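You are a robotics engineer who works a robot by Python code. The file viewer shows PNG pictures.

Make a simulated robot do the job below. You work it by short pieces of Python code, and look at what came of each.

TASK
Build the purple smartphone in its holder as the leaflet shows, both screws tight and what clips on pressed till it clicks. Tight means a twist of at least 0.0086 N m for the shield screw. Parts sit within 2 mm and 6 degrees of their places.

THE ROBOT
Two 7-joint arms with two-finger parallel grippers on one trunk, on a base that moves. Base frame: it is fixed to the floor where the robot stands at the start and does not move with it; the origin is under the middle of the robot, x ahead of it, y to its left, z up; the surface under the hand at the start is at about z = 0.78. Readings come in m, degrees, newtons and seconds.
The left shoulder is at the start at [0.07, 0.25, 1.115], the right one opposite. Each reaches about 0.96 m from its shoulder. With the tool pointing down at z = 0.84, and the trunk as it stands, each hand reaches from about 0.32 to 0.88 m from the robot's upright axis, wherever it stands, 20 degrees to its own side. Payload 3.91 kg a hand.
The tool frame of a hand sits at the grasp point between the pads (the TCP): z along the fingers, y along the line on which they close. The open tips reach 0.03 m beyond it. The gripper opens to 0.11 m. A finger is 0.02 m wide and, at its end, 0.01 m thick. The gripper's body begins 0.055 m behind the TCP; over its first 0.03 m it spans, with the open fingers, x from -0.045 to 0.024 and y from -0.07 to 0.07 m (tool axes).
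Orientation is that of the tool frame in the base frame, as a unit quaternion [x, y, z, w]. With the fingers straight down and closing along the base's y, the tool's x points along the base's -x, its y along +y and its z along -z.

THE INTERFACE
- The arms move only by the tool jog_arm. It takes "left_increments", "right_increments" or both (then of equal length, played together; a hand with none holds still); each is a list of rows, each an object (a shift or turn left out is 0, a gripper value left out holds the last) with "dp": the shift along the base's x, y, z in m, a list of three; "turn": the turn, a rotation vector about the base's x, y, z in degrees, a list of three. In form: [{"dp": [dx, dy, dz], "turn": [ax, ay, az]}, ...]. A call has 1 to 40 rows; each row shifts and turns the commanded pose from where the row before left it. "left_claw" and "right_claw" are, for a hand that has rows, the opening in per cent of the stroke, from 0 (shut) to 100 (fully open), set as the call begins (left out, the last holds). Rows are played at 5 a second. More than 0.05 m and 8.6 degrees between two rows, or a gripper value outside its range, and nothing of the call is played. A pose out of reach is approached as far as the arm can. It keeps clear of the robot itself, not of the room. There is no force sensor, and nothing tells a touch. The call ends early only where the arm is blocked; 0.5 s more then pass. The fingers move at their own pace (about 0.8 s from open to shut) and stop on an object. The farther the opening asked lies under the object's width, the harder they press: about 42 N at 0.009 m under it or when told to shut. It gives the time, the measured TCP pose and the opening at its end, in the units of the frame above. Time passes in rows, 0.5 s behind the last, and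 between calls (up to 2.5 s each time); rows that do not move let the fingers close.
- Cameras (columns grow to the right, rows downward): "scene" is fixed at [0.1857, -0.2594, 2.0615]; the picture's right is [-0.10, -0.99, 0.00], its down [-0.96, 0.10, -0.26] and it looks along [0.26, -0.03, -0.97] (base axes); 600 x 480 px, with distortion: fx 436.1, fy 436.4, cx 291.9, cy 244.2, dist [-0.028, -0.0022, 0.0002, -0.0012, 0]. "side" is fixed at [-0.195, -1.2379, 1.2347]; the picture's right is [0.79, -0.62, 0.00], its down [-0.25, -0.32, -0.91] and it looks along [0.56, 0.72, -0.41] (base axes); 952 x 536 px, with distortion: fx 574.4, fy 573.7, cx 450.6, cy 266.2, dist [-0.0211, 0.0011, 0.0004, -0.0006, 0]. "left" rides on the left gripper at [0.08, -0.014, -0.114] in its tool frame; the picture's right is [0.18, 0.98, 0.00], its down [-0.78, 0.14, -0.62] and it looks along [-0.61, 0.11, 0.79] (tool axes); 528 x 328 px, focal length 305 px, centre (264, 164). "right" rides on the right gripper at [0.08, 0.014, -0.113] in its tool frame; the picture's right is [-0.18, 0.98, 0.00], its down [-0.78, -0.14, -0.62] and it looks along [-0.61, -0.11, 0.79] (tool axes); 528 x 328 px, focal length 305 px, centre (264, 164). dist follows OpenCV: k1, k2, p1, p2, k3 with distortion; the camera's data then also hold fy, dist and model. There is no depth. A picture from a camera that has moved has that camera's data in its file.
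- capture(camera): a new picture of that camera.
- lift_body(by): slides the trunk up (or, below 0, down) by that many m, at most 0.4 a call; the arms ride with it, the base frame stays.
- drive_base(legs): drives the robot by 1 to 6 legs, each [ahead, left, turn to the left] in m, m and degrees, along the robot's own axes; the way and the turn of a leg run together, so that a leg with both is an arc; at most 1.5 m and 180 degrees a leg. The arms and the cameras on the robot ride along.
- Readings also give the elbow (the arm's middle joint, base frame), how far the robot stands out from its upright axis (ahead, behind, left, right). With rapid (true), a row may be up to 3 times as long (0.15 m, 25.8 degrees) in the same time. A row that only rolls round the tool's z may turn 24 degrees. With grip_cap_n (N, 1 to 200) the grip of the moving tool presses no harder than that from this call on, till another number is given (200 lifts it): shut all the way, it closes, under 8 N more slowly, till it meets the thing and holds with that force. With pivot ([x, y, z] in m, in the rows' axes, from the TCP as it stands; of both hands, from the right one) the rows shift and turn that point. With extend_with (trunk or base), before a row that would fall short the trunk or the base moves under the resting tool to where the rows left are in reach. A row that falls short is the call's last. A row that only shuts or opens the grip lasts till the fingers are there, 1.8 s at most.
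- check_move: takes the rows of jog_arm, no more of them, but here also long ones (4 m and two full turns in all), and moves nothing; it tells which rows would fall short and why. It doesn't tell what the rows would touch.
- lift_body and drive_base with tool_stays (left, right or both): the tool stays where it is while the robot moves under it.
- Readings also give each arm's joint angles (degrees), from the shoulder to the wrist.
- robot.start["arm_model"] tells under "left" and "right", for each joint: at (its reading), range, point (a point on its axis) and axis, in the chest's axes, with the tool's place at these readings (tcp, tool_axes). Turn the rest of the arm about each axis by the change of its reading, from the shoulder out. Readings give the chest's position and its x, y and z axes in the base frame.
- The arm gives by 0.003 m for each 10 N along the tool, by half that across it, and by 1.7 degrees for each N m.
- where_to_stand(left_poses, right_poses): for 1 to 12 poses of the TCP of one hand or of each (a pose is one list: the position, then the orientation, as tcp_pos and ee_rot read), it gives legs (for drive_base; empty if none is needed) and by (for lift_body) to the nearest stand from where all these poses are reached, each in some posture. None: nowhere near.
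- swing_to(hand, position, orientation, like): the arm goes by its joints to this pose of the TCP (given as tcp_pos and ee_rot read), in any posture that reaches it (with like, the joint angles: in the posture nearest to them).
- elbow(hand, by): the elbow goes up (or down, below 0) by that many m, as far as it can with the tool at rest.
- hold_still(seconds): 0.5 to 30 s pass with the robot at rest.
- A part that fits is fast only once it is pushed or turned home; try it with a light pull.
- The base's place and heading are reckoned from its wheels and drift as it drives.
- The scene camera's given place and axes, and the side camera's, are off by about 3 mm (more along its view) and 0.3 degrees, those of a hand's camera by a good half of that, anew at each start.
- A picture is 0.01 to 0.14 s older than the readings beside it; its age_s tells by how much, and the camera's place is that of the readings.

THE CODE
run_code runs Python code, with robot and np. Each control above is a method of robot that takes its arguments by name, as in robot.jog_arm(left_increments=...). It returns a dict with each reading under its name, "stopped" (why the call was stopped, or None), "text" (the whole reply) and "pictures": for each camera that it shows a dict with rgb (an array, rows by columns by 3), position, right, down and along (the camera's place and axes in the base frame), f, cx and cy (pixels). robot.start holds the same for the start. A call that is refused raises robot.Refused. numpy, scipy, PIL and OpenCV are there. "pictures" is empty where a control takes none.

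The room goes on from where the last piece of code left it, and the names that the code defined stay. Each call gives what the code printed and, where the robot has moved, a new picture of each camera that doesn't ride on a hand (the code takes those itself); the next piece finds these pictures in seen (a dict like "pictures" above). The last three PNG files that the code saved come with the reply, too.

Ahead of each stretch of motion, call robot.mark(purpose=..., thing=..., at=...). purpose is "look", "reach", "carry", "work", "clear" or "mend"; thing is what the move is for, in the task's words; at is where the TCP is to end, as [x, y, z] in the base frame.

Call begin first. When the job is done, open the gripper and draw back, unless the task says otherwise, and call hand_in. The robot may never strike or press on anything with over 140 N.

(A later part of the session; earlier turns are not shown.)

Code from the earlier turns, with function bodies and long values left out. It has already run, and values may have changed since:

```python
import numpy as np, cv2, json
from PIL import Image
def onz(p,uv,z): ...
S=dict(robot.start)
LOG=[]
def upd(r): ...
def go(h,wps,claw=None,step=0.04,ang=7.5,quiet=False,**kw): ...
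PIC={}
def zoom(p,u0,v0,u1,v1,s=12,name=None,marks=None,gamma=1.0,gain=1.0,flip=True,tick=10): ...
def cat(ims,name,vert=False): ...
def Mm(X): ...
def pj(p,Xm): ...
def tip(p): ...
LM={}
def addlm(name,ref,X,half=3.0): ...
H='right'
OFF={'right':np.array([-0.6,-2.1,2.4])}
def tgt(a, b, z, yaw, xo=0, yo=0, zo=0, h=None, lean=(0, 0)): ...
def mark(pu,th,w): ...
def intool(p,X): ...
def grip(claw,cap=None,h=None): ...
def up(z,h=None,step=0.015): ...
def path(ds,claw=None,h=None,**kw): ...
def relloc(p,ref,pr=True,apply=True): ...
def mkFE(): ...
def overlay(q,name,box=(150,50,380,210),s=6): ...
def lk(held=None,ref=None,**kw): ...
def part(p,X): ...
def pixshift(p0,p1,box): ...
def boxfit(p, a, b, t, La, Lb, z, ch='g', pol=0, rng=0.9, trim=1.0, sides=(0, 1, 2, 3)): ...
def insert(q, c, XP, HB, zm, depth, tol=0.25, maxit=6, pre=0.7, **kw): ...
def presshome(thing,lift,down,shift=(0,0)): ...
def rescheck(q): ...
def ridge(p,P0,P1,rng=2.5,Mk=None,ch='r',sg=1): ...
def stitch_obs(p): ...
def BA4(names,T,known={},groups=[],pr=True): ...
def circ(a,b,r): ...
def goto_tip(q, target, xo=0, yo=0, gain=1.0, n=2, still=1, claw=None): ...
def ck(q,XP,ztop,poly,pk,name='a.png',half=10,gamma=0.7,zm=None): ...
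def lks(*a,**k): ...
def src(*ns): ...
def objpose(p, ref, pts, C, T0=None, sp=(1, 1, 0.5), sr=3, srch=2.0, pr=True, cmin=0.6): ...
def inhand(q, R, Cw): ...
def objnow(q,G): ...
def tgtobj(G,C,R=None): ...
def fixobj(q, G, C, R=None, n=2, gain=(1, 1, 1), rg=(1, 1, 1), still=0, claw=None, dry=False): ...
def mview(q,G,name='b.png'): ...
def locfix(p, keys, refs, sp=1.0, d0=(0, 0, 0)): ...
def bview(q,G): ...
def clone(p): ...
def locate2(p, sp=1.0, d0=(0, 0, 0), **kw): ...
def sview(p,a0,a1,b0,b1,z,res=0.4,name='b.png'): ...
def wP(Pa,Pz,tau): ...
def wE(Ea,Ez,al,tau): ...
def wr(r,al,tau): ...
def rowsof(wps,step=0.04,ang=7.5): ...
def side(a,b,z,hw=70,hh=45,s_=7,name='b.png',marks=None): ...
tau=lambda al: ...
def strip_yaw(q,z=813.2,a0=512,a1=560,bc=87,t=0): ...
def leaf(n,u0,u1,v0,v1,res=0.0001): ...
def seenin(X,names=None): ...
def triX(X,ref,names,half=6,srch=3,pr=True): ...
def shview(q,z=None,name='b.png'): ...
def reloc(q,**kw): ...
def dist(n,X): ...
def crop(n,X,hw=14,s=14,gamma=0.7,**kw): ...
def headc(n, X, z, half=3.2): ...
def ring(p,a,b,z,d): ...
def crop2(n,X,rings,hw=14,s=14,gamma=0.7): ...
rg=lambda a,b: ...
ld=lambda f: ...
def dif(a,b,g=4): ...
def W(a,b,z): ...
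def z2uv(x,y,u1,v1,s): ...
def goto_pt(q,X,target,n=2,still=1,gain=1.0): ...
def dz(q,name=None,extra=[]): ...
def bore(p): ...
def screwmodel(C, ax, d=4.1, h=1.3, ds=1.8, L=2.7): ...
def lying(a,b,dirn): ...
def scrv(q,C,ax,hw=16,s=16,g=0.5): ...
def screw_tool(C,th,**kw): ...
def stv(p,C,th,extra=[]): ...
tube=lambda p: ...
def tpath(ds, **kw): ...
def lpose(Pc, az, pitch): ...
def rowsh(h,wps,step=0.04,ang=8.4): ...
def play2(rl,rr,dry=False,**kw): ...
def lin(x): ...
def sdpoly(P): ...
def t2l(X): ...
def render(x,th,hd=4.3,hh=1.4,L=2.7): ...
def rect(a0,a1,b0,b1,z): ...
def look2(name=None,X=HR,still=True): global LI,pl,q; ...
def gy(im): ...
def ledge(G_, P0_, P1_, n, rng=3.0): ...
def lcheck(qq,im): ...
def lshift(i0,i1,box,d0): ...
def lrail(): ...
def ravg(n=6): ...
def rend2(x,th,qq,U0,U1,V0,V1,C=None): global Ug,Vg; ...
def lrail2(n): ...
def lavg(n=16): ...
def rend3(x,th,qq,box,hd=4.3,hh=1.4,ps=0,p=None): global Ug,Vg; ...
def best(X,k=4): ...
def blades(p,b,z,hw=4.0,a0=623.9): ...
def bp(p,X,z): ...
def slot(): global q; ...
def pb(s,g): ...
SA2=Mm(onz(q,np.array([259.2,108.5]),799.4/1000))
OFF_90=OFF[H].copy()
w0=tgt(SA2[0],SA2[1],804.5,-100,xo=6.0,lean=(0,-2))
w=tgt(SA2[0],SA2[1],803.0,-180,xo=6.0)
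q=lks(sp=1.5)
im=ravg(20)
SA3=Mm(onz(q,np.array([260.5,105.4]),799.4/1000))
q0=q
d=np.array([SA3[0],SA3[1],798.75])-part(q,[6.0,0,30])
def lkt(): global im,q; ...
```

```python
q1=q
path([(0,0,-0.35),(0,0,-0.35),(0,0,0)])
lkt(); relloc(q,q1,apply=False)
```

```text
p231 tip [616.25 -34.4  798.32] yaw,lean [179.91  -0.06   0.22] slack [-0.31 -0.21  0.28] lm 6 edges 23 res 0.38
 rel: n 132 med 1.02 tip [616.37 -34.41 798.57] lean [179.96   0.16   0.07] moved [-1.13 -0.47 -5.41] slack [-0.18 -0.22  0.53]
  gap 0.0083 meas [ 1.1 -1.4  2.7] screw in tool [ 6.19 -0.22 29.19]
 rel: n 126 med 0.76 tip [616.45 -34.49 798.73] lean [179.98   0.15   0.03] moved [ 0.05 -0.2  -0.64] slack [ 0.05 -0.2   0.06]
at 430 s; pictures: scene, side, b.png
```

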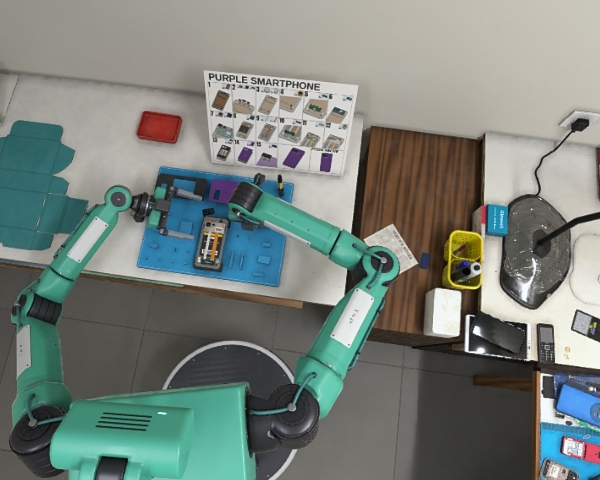

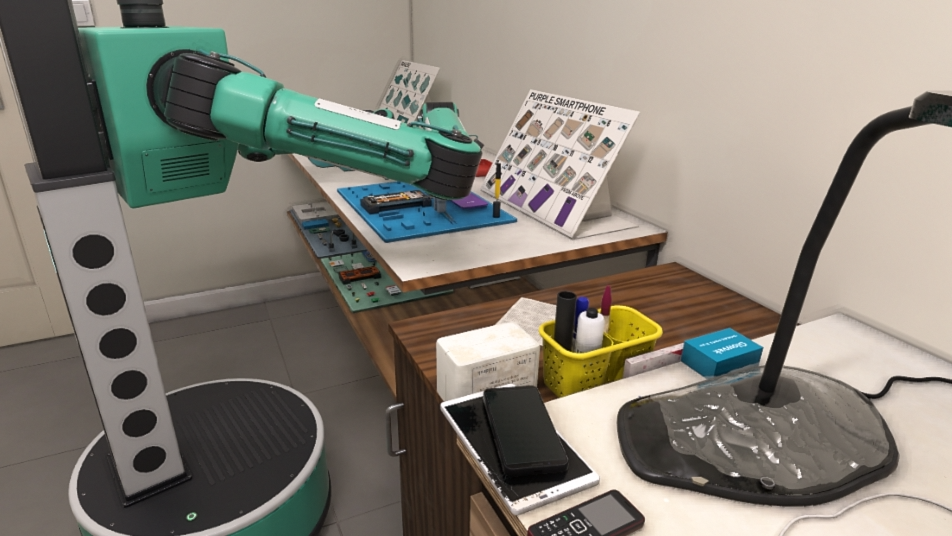

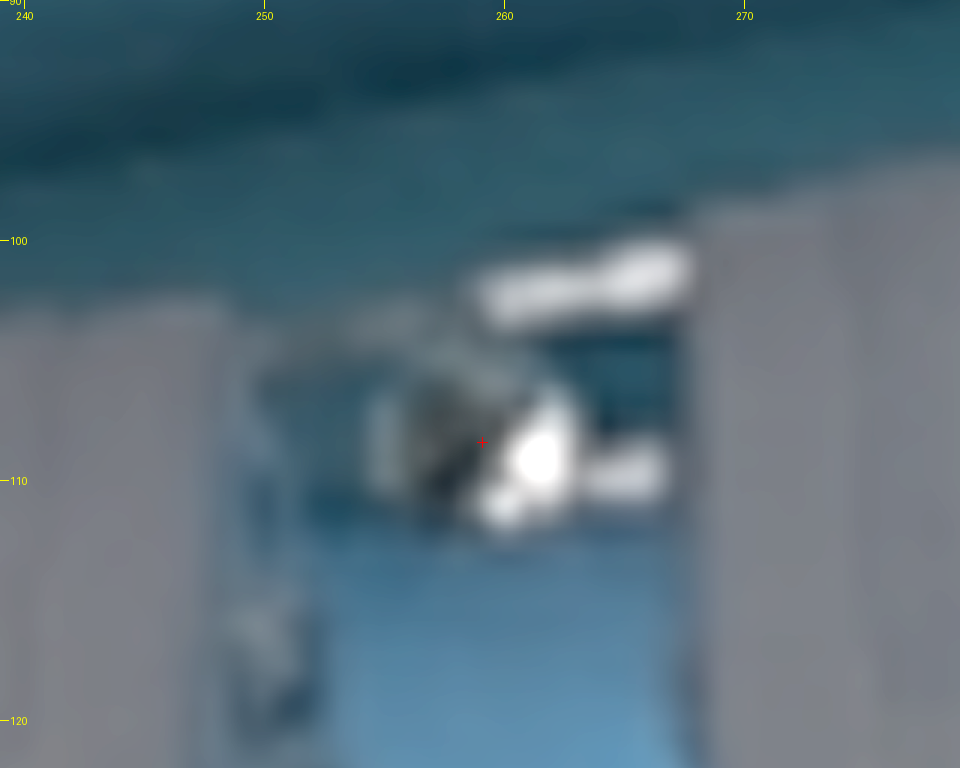

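```python
q1=q
path([(0,0,-0.25),(0,0,-0.25),(0,0,0)])
lkt(); relloc(q,q1,apply=False)
```

```text
p232 tip [616.13 -34.29 798.09] yaw,lean [179.89  -0.07   0.28] slack [-0.43 -0.1   0.54] lm 6 edges 23 res 0.38
 rel: n 132 med 1.21 tip [616.42 -34.41 798.58] lean [179.99   0.14   0.05] moved [-1.07 -0.47 -5.4 ] slack [-0.13 -0.22  1.04]
  gap 0.0083 meas [ 1.1 -1.4  3.2] screw in tool [ 6.13 -0.21 29.2 ]
 rel: n 119 med 0.17 tip [616.35 -34.42 798.57] lean [179.96   0.16   0.06] moved [-0.01 -0.01 -0.  ] slack [-0.01 -0.01  0.5 ]
at 431 s; pictures: scene, side, b.png
```

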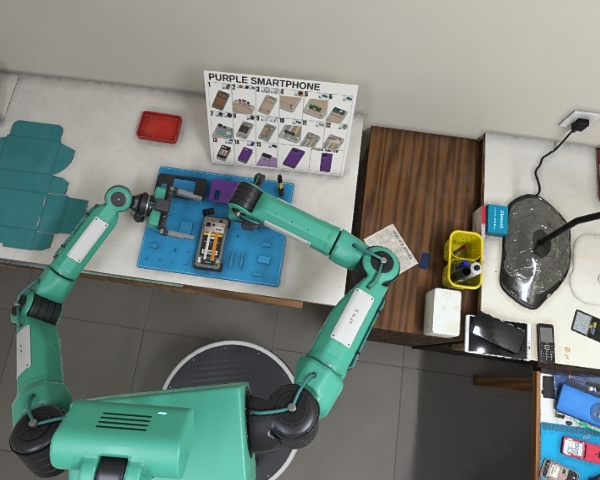

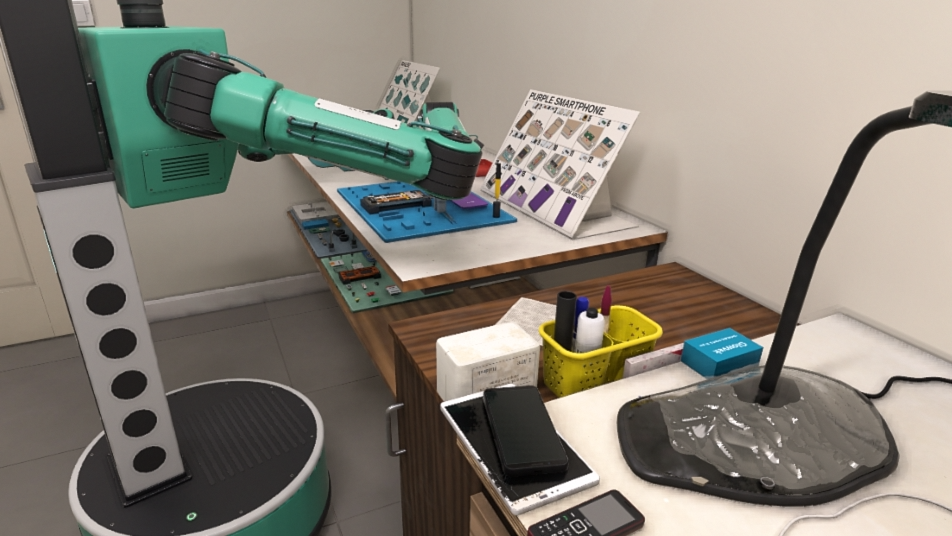

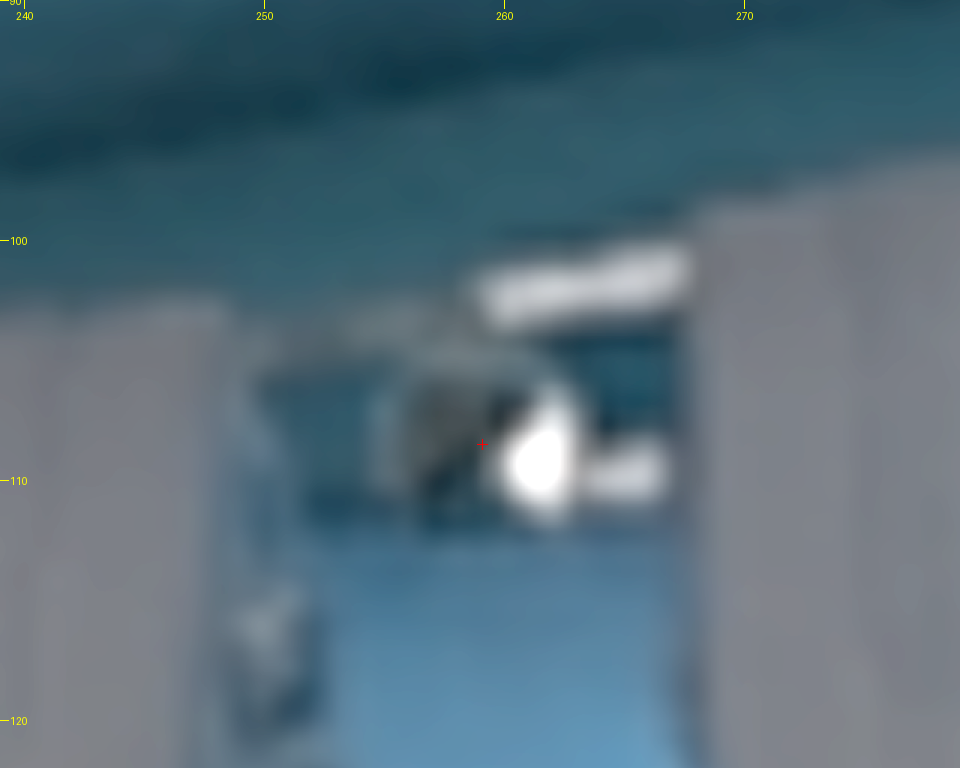

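```python
q1=q
grip(2.0,2)
lkt(); relloc(q,q1,apply=False)
```

```text
gap 0.0031 t 431.4
  p233 tip [616.52 -34.15 798.93] yaw,lean [179.91   0.1    0.25] slack [-0.04  0.04  1.39] lm 7 edges 23 res 0.51
 rel: n 131 med 1.53 tip [616.61 -34.13 799.13] lean [179.96   0.23   0.11] moved [-0.88 -0.19 -4.85] slack [0.06 0.05 1.59]
  gap 0.0006 meas [ 0.8 -0.7  5.3] screw in tool [ 5.94  0.06 29.76]
 rel: n 118 med 1.01 tip [616.67 -34.14 799.16] lean [179.99   0.19   0.08] moved [0.25 0.27 0.58] slack [0.25 0.27 0.58]
at 432 s; pictures: scene, side, b.png
```

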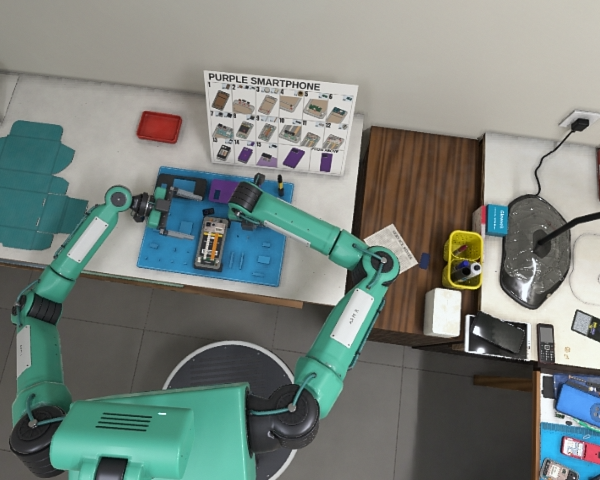

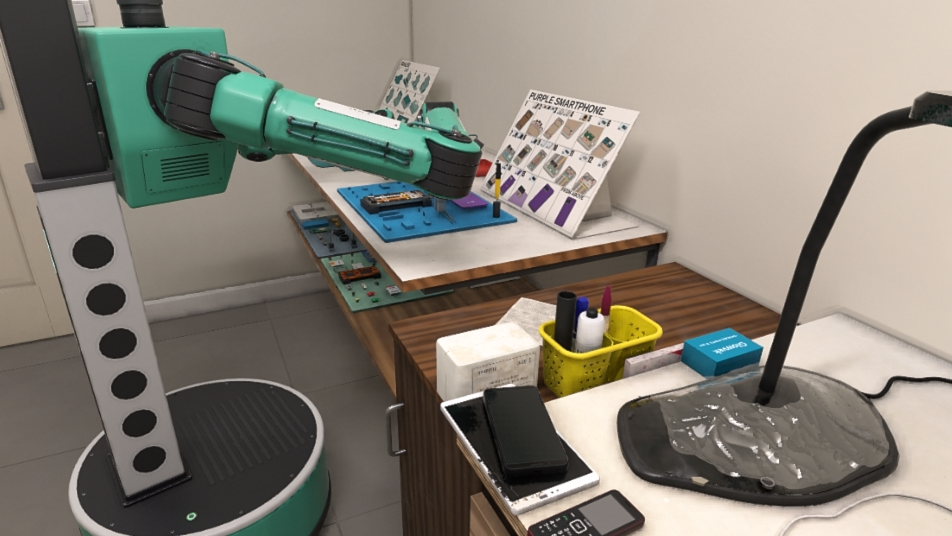

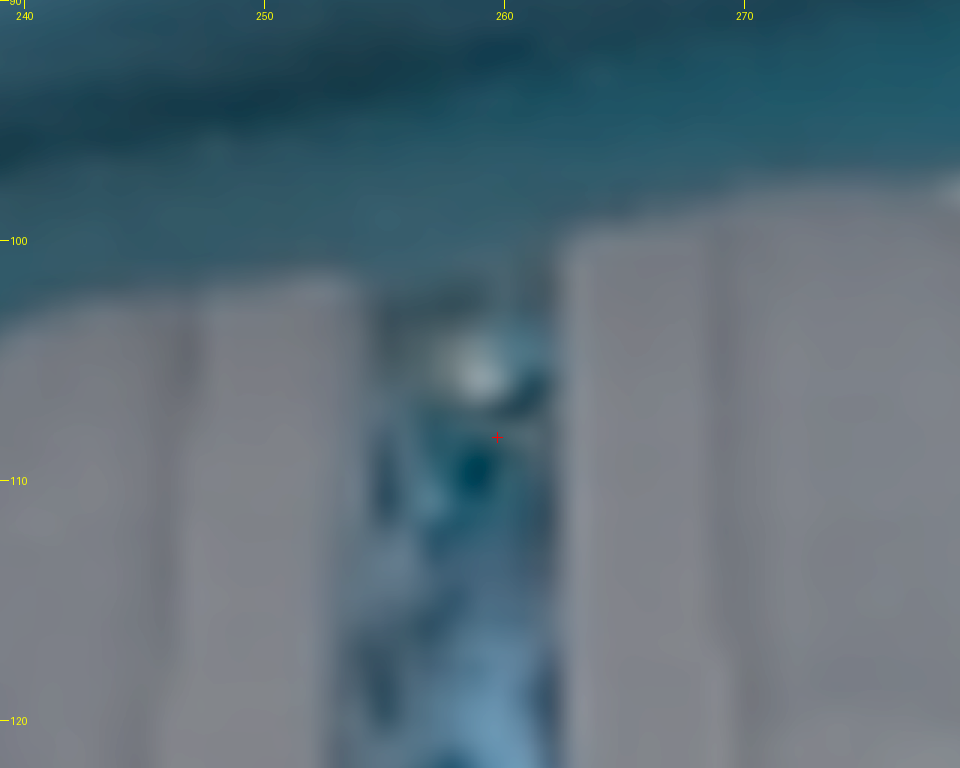

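```python
upd(robot.hold_still(seconds=0.5)); print(S['right_finger_gap'])
q=lk(); im=ravg(20)
zoom(im,239,90,279,122,s=24,flip=False,gamma=0.7,gain=1.3,name='b.png')
Image.fromarray(im).resize((1056,656),Image.BICUBIC).save('a.png')
side(623,-34,799,name='c.png');
```

```text
0.0029
  p234 tip [616.03 -34.1  799.28] yaw,lean [179.93   0.1    0.2 ] slack [-0.53  0.09  1.74] lm 7 edges 24 res 0.54
at 433 s; pictures: scene, side, b.png, a.png, c.png
```

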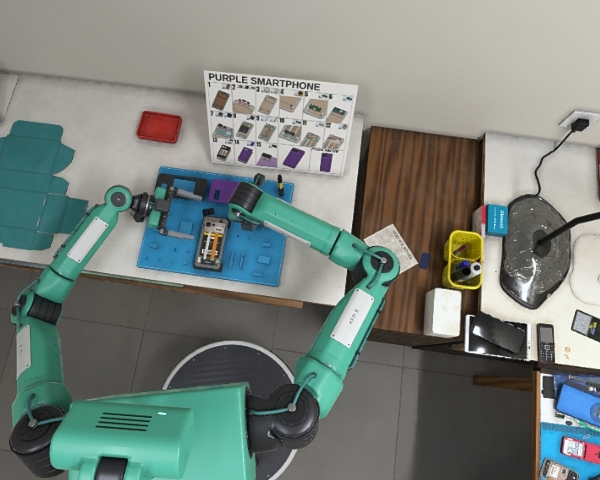

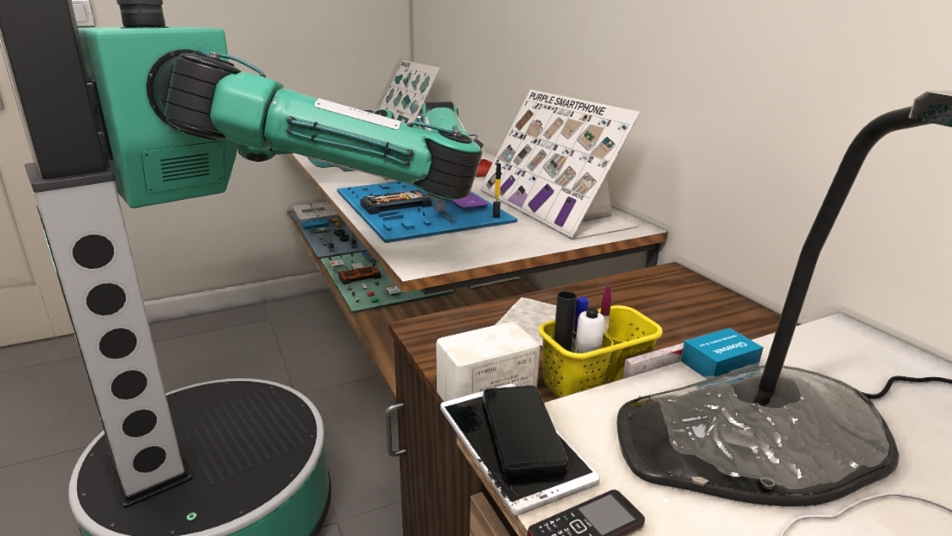

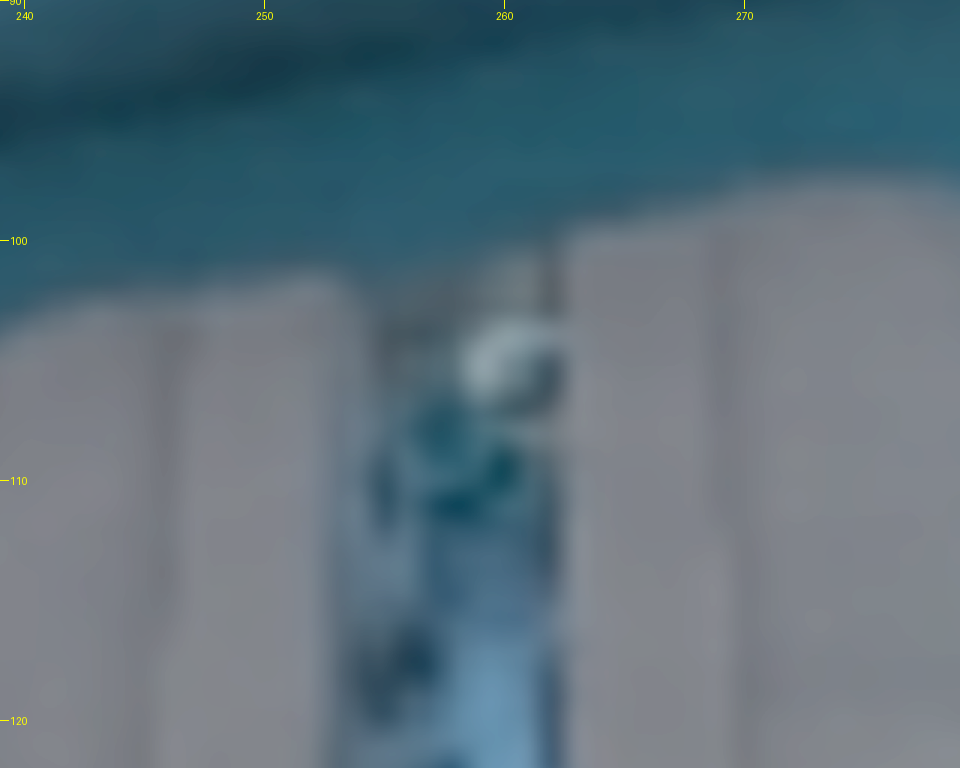

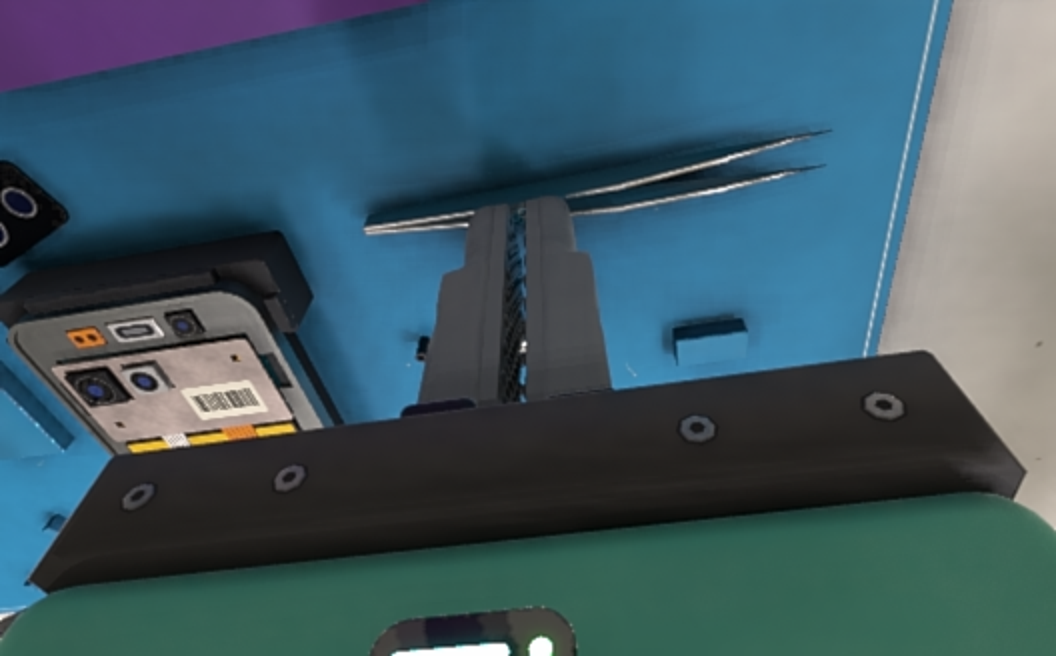

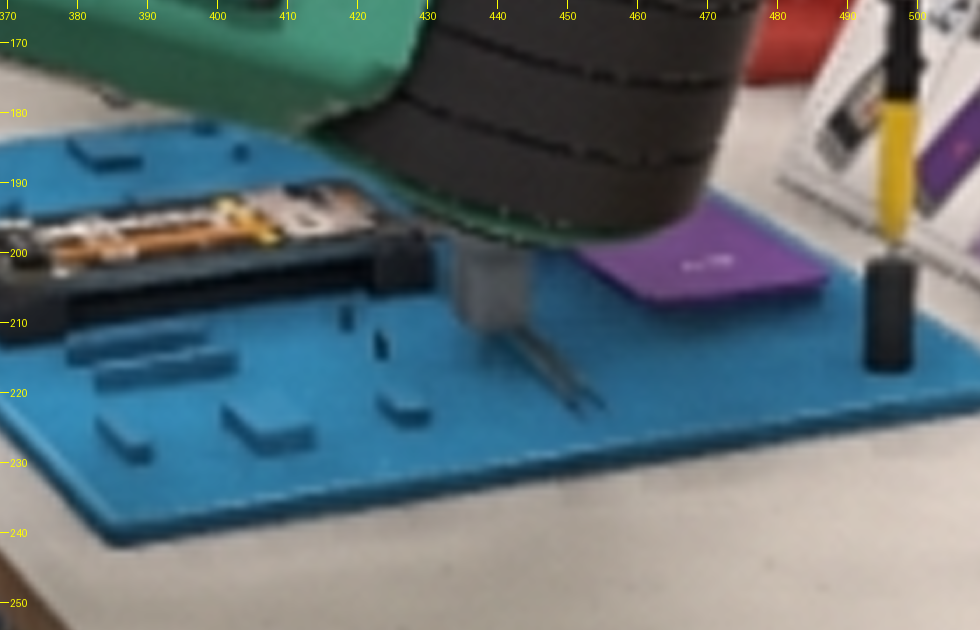

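```python
path([(0,0,2.0),(0,0,2.0),(0,0,1.5),(0,0,0)])
lkt()
Image.fromarray(im).resize((1056,656),Image.BICUBIC).save('a.png')
```

```text
p235 tip [615.75 -34.51 803.01] yaw,lean [179.91  -0.09   0.18] slack [-0.81 -0.32 -0.03] lm 7 edges 24 res 0.4
 rel: n 133 med 1.23 tip [615.8  -34.51 803.2 ] lean [179.94   0.1    0.08] moved [-1.7  -0.57 -0.78] slack [-0.75 -0.32  0.15]
  gap 0.0014 meas [ 0.1 -3.2  1.3] screw in tool [ 6.75 -0.31 33.81]
at 434 s; pictures: scene, side, b.png, a.png
```

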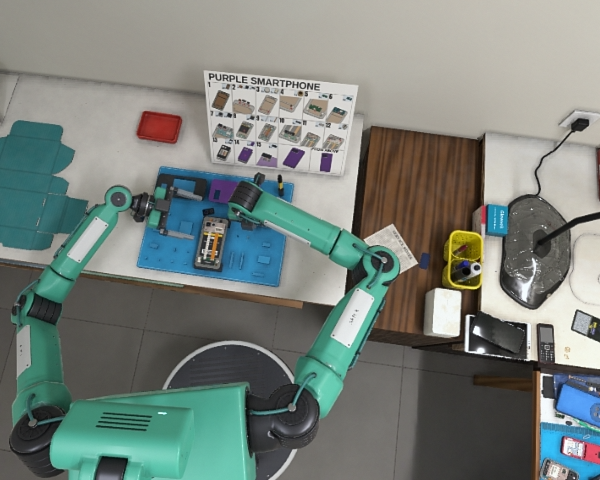

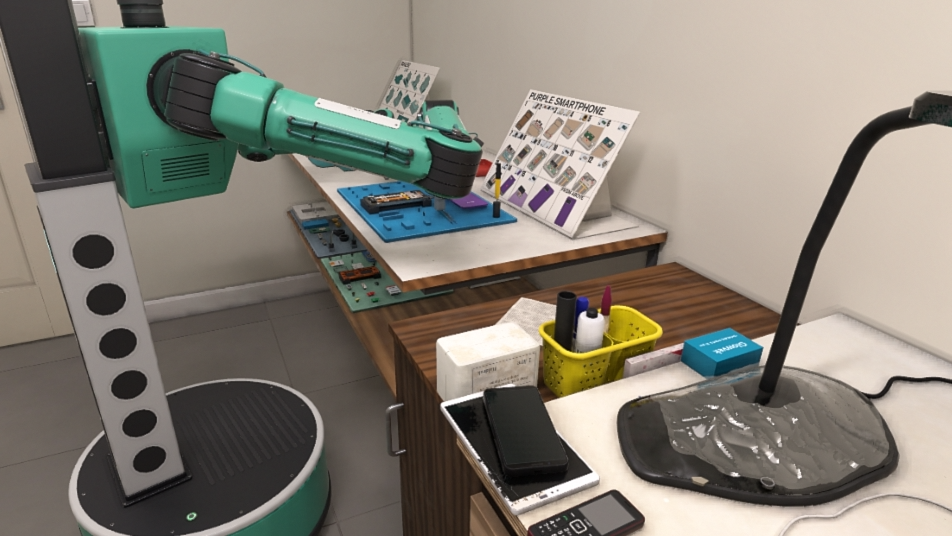

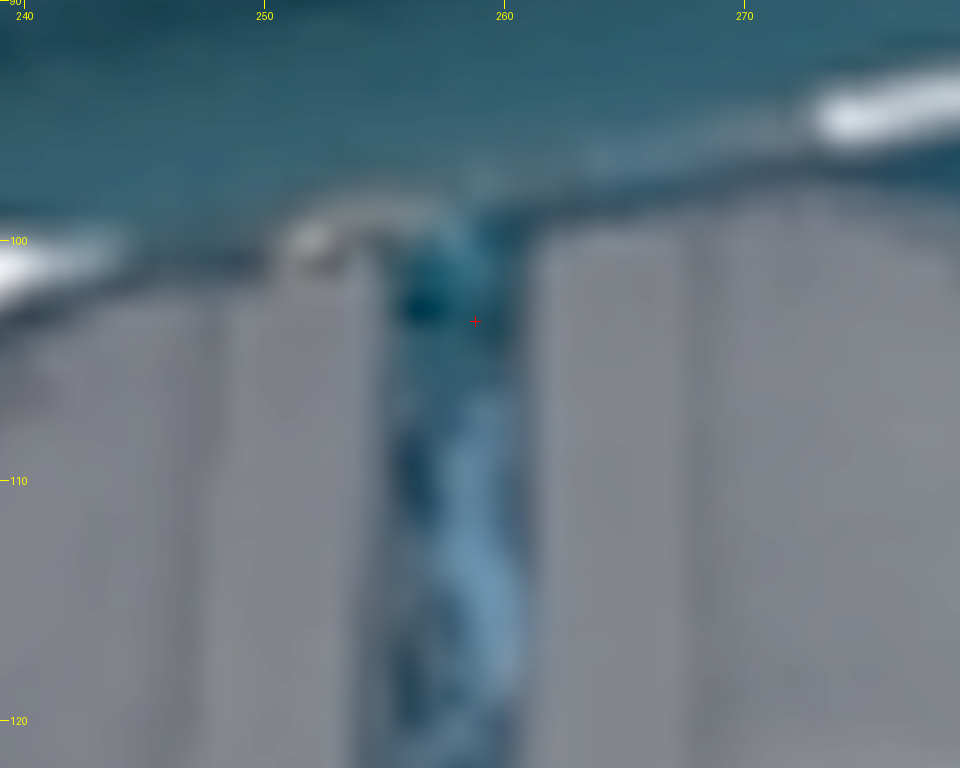

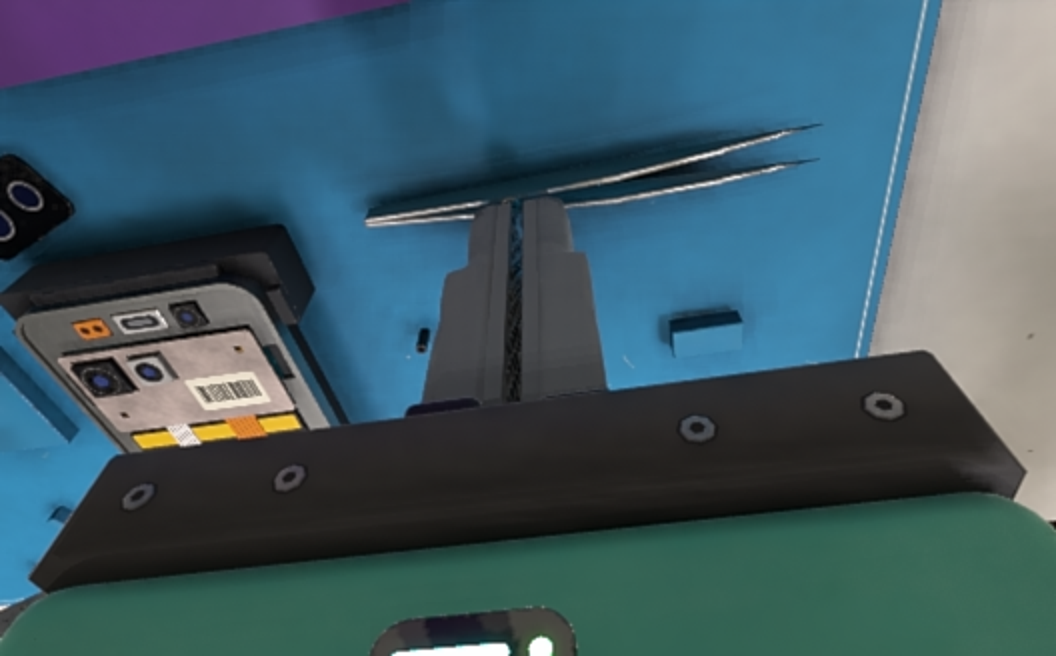

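```python
OFF_180=OFF[H].copy()
w0=up(805.0)
OFF[H]=OFF_90+[-0.3,0.3,0.0]
w=tgt(623.3,-38.0,801.8,-90,xo=10.0,lean=(0,-8.3)); mark('mend','screw',w)
go(H,[w0,w],grip_cap_n=30)
q=lks(sp=1.5); print(part(q,[10,0,30]).round(2),S['right_finger_gap'])
print([(k,np.round((Mm(onz(q,uv,X[2]/1000))-X)[:2],2)) for k,X,uv,c in q['lo']])
Image.fromarray(q['rgb']).resize((1056,656),Image.BICUBIC).save('a.png')
im=ravg(16); zoom(im,238,62,278,108,s=20,flip=False,gamma=0.8,gain=1.2,name='b.png')
```

```text
right t 437.5 pos [ 0.5933 -0.19    0.8325] err mm [-1.6 -0.9  2.1] rot err [0.01 0.3  0.02] gap 0.0014 stopped None
  p236 tip [622.91 -47.94 804.2 ] yaw,lean [-90.02  -0.09  -9.23] slack [-0.39 -0.04  0.96] lm 6 edges 0 res 0.33
[622.91 -38.07 802.59] 0.0014
[('scr2', array([0.12, 0.13])), ('sA', array([-0.02, -0.03])), ('tA', array([-0.02,  0.08])), ('tB', array([-0.  , -0.07])), ('rc1', array([0., 0.])), ('rc2', array([-0.07, -0.1 ]))]
at 438 s; pictures: scene, side, a.png, b.png
```

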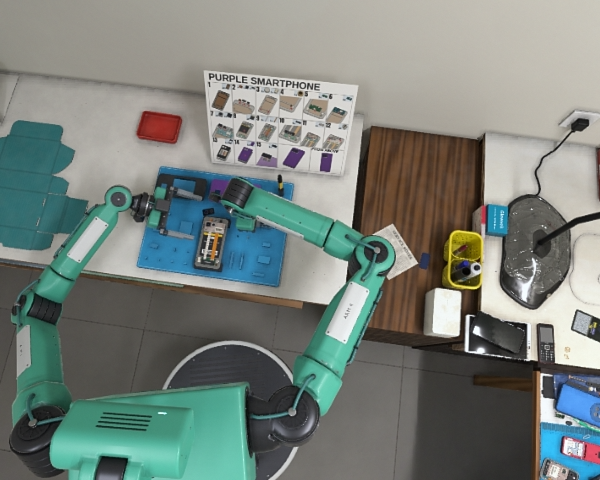

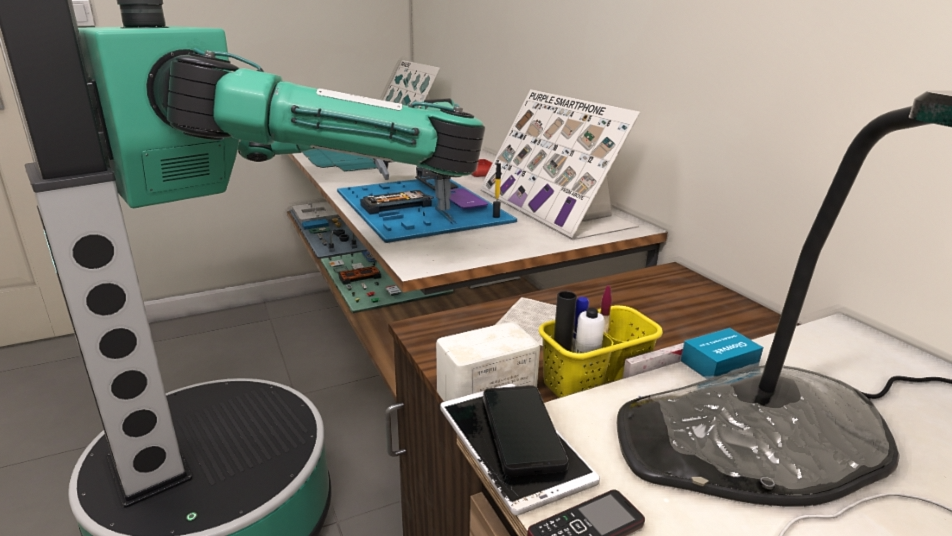

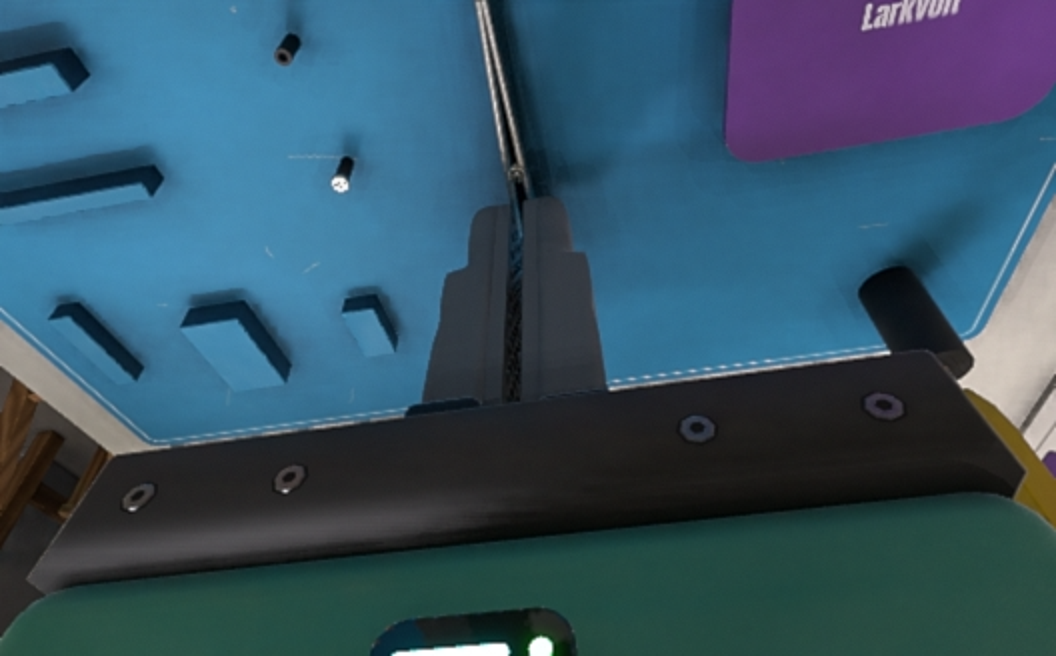

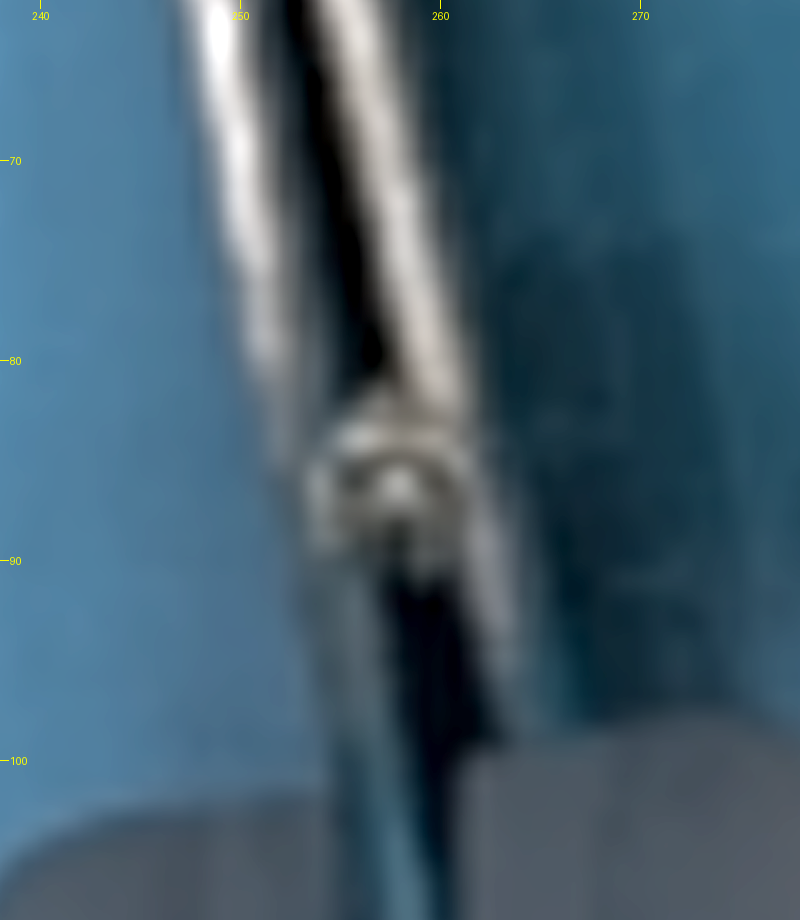

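```python
p=PIC['p217']
LM_sA=LM.pop('sA'); LM.pop('tw0',None)
for k,uv,z,hf in (('sA2',(436,137.5),788.9,4.0),('cc1',(367,100),800.5,4.0),('bk2',(178,168),794.8,3.0),('bk3',(100,176),794.8,3.0)):
    X=Mm(onz(p,np.array(uv,float),z/1000)); addlm(k,'p217',X,hf); print(k,X.round(1))
OFF[H]=OFF[H]+[-0.3,0,0.4]; q['off']=OFF[H].copy()
reloc(q,sp=1.5,sr=(0.5,0.5,0.3)); print(part(q,[10,0,30]).round(2))
print([(k,np.round((Mm(onz(q,uv,X[2]/1000))-X)[:2],2)) for k,X,uv,c in q['lo']])
SA4=Mm(onz(q,np.array([257.6,86.9]),0.7996)); print(SA4,intool(q,SA4))
for b in (-10,-15,-20,-25): print(b,blades(q,b,798.95-0.066*(b+35),1.5,a0=623.5).round(2))
cat([Image.fromarray(p['rgb']),Image.fromarray(q['rgb'])],'a.png')
```

```text
sA2 [723.8 -76.6 788.9]
cc1 [678.8 -35.8 800.5]
bk2 [565.5 -65.9 794.8]
bk3 [514.2 -63.  794.8]
 located: shift [-0.23 -0.33  0.17] rot [-1.04  0.32 -0.15] sd [0.14 0.11 0.15] lm ['scr2', 'tA', 'tB', 'rc1', 'rc2', 'sA2', 'cc1', 'bk2', 'bk3'] edges 0 med res 0.6
  tip [622.77 -48.23 803.81] lean [-90.15  -0.34  -9.3 ] slack [-0.23 -0.33  0.17]
[622.78 -38.36 802.19]
[('scr2', array([0.03, 0.09])), ('tA', array([ 0.07, -0.02])), ('tB', array([ 0.  , -0.12])), ('rc1', array([ 0.05, -0.05])), ('rc2', array([-0.1 , -0.13])), ('sA2', array([ 0.14, -0.03])), ('cc1', array([-0.4 ,  0.06])), ('bk2', array([0.16, 0.1 ])), ('bk3', array([-0.28,  0.1 ]))]
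[623.8531 -31.7519 799.6   ] [16.9455  1.0655 31.4773]
-10 [622.82   1.06 625.3    1.04]
-15 [622.55   1.14 625.41   1.1 ]
-20 [622.26   1.14 625.52   1.18]
-25 [621.97   1.26 625.61   1.22]
at 438 s; pictures: a.png
```

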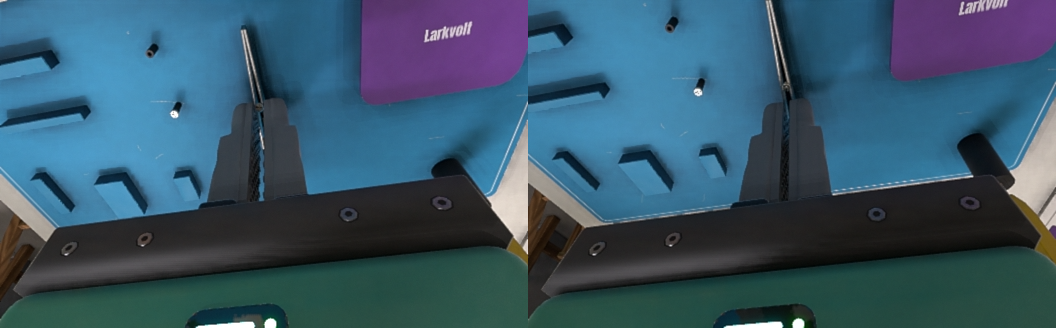

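```python
ztop=lambda b:798.95-0.066*np.clip(b+35,0,None)
aslot=lambda b:623.9+0.018*(b+20)
c0=part(q,[10,0,30]); t1=np.array([aslot(-35.5),-35.8,ztop(-35.5)+0.4]); d=t1-c0; print(d)
path([tuple(d*[0.5,0.4,0.5]),tuple(d*[0.5,0.6,0.5]),(0,0,0)],claw=0,grip_cap_n=5)
def lkp():
    global q,im
    q=lks(sp=1.0,sr=(0.5,0.5,0.3)); c=part(q,[10,0,30]); print('  corner',c.round(2),'over blades',round(c[2]-ztop(c[1]),2),'gap',S['right_finger_gap'])
    im=ravg(12); zoom(im,238,76,278,116,s=20,flip=False,gamma=0.8,gain=1.2,name='b.png')
    print('  blades',[blades(q,b,ztop(b),1.5,a0=623.5).round(2).tolist() for b in (-5,-12)])
lkp()
```

```text
[ 0.837   2.5626 -2.841 ]
  p237 tip [623.74 -45.66 801.21] yaw,lean [-89.89  -0.07  -9.29] slack [-0.1  -0.32  0.41] lm 9 edges 0 res 0.7
  corner [623.72 -35.79 799.59] over blades 0.64 gap 0.0
  blades [[623.21, 1.06, 625.35, 1.06], [622.82, 1.1, 625.49, 1.06]]
at 439 s; pictures: scene, side, b.png
```

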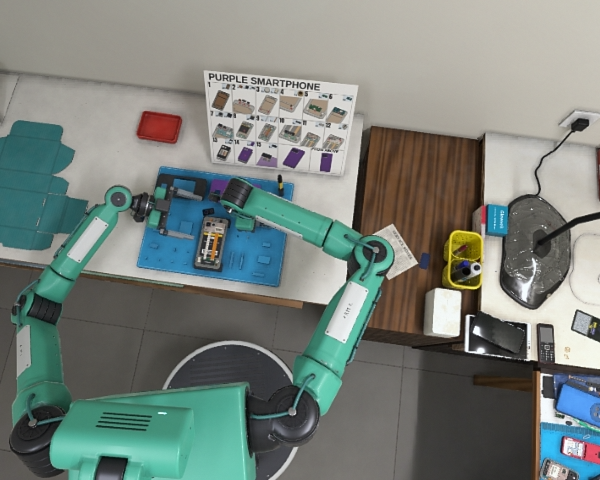

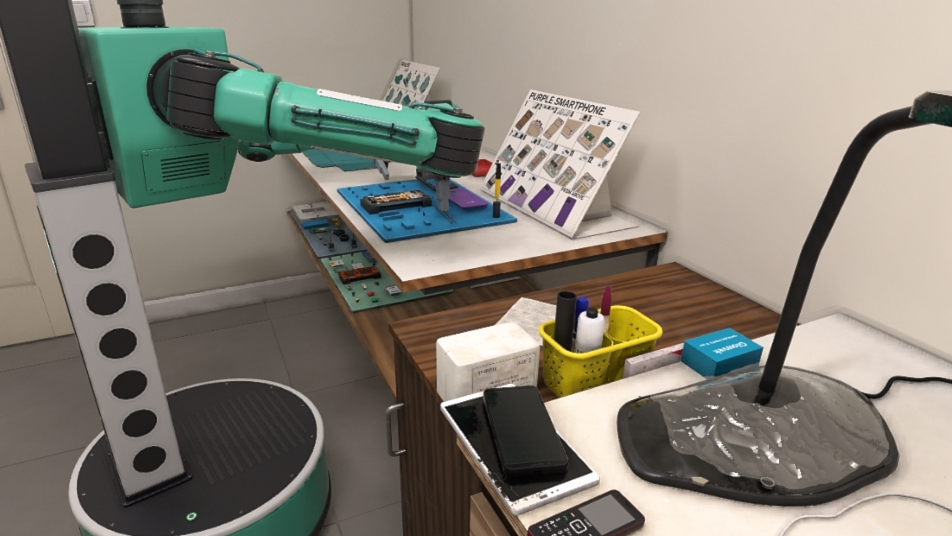

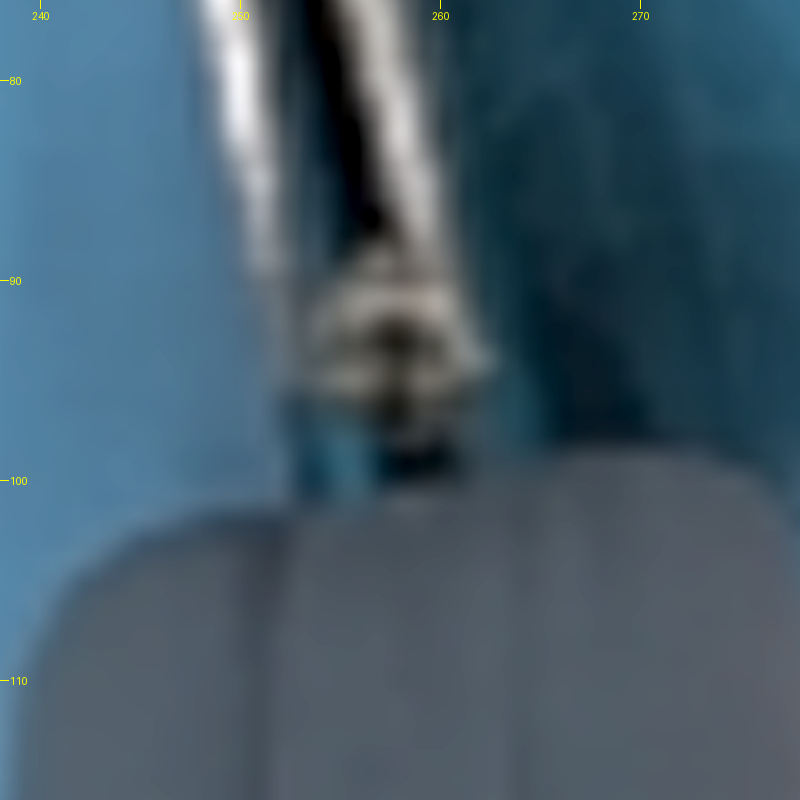

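```python
c0=part(q,[10,0,30]); t1=np.array([aslot(-29),-29,ztop(-29)+0.3]); d=t1-c0; print(d)
path([(0,0.8,-0.35)]+[tuple((d-[0,0.8,-0.35])/4)]*4+[(0,0,0)])
lkp()
```

```text
[ 0.0191  6.7879 -0.7379]
  p238 tip [624.28 -38.11 800.72] yaw,lean [-90.01  -0.26  -9.25] slack [0.42 0.43 0.65] lm 10 edges 0 res 0.46
  corner [624.27 -28.24 799.1 ] over blades 0.6 gap 0.0
  blades [[623.23, 1.08, 625.37, 1.06], [622.84, 1.1, 625.48, 1.04]]
at 441 s; pictures: scene, side, b.png
```

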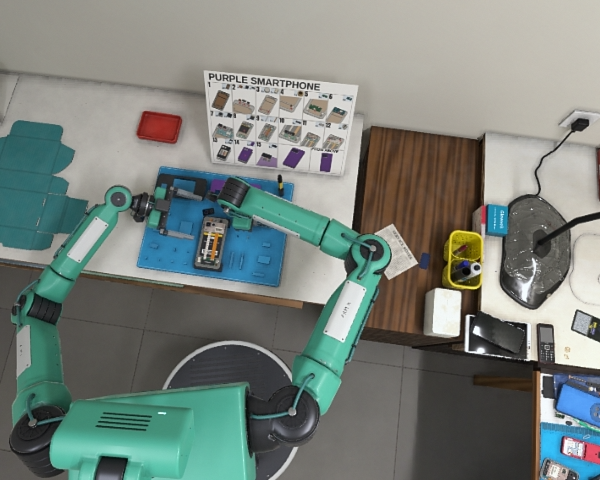

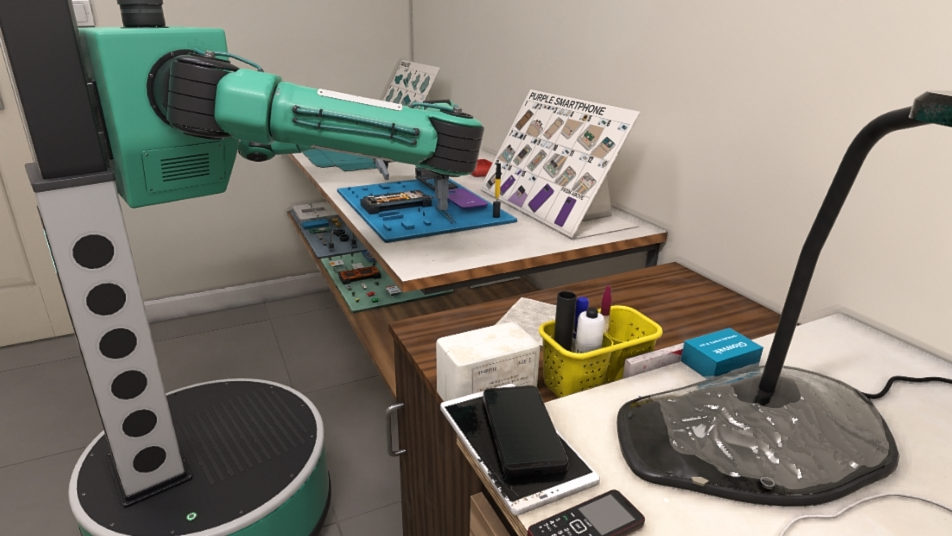

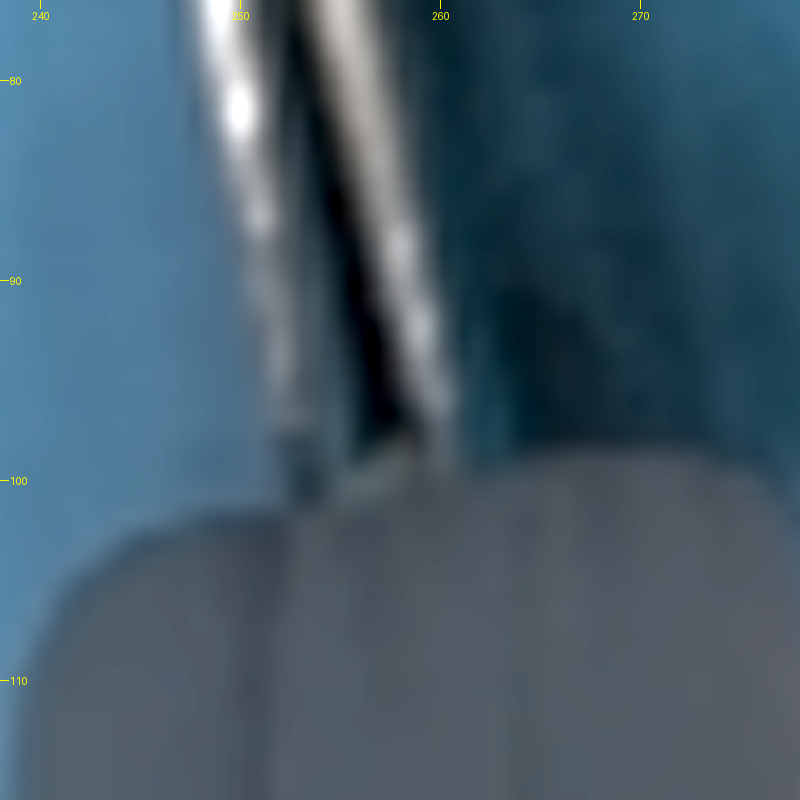

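```python
path([(0,0,1.5),(-0.2,-3.5,0.3),(-0.2,-4.2,0),(0,0,-1.0),(0,0,-0.8),(0,0,0)])
lkp(); qa=q
path([(0,0,-0.5),(0,0,-0.5),(0,0,0)])
lkp(); relloc(q,qa,apply=False); print((Mm(q['tcp'])-Mm(q['cmd'][0])).round(1),(Mm(qa['tcp'])-Mm(qa['cmd'][0])).round(1))
```

```text
p239 tip [624.2  -45.83 800.81] yaw,lean [-90.11  -0.33  -9.21] slack [0.75 0.41 0.74] lm 9 edges 0 res 0.66
  corner [624.21 -35.96 799.2 ] over blades 0.25 gap 0.0
  blades [[623.29, 1.08, 625.4, 1.04], [622.86, 1.06, 625.54, 1.04]]
  p240 tip [624.14 -45.81 799.95] yaw,lean [-89.99  -0.21  -9.24] slack [0.68 0.44 0.89] lm 9 edges 0 res 0.61
  corner [624.13 -35.94 798.34] over blades -0.61 gap 0.0
  blades [[623.18, 1.1, 625.31, 1.08], [622.76, 1.04, 625.44, 1.06]]
 rel: n 73 med 0.71 tip [624.16 -45.93 799.83] lean [-90.12  -0.35  -9.17] moved [-0.05 -0.1  -0.98] slack [-0.05 -0.1   0.02]
[ 0.7 -0.   2.8] [ 1.7 -0.2  3.4]
at 444 s; pictures: scene, side, b.png
```

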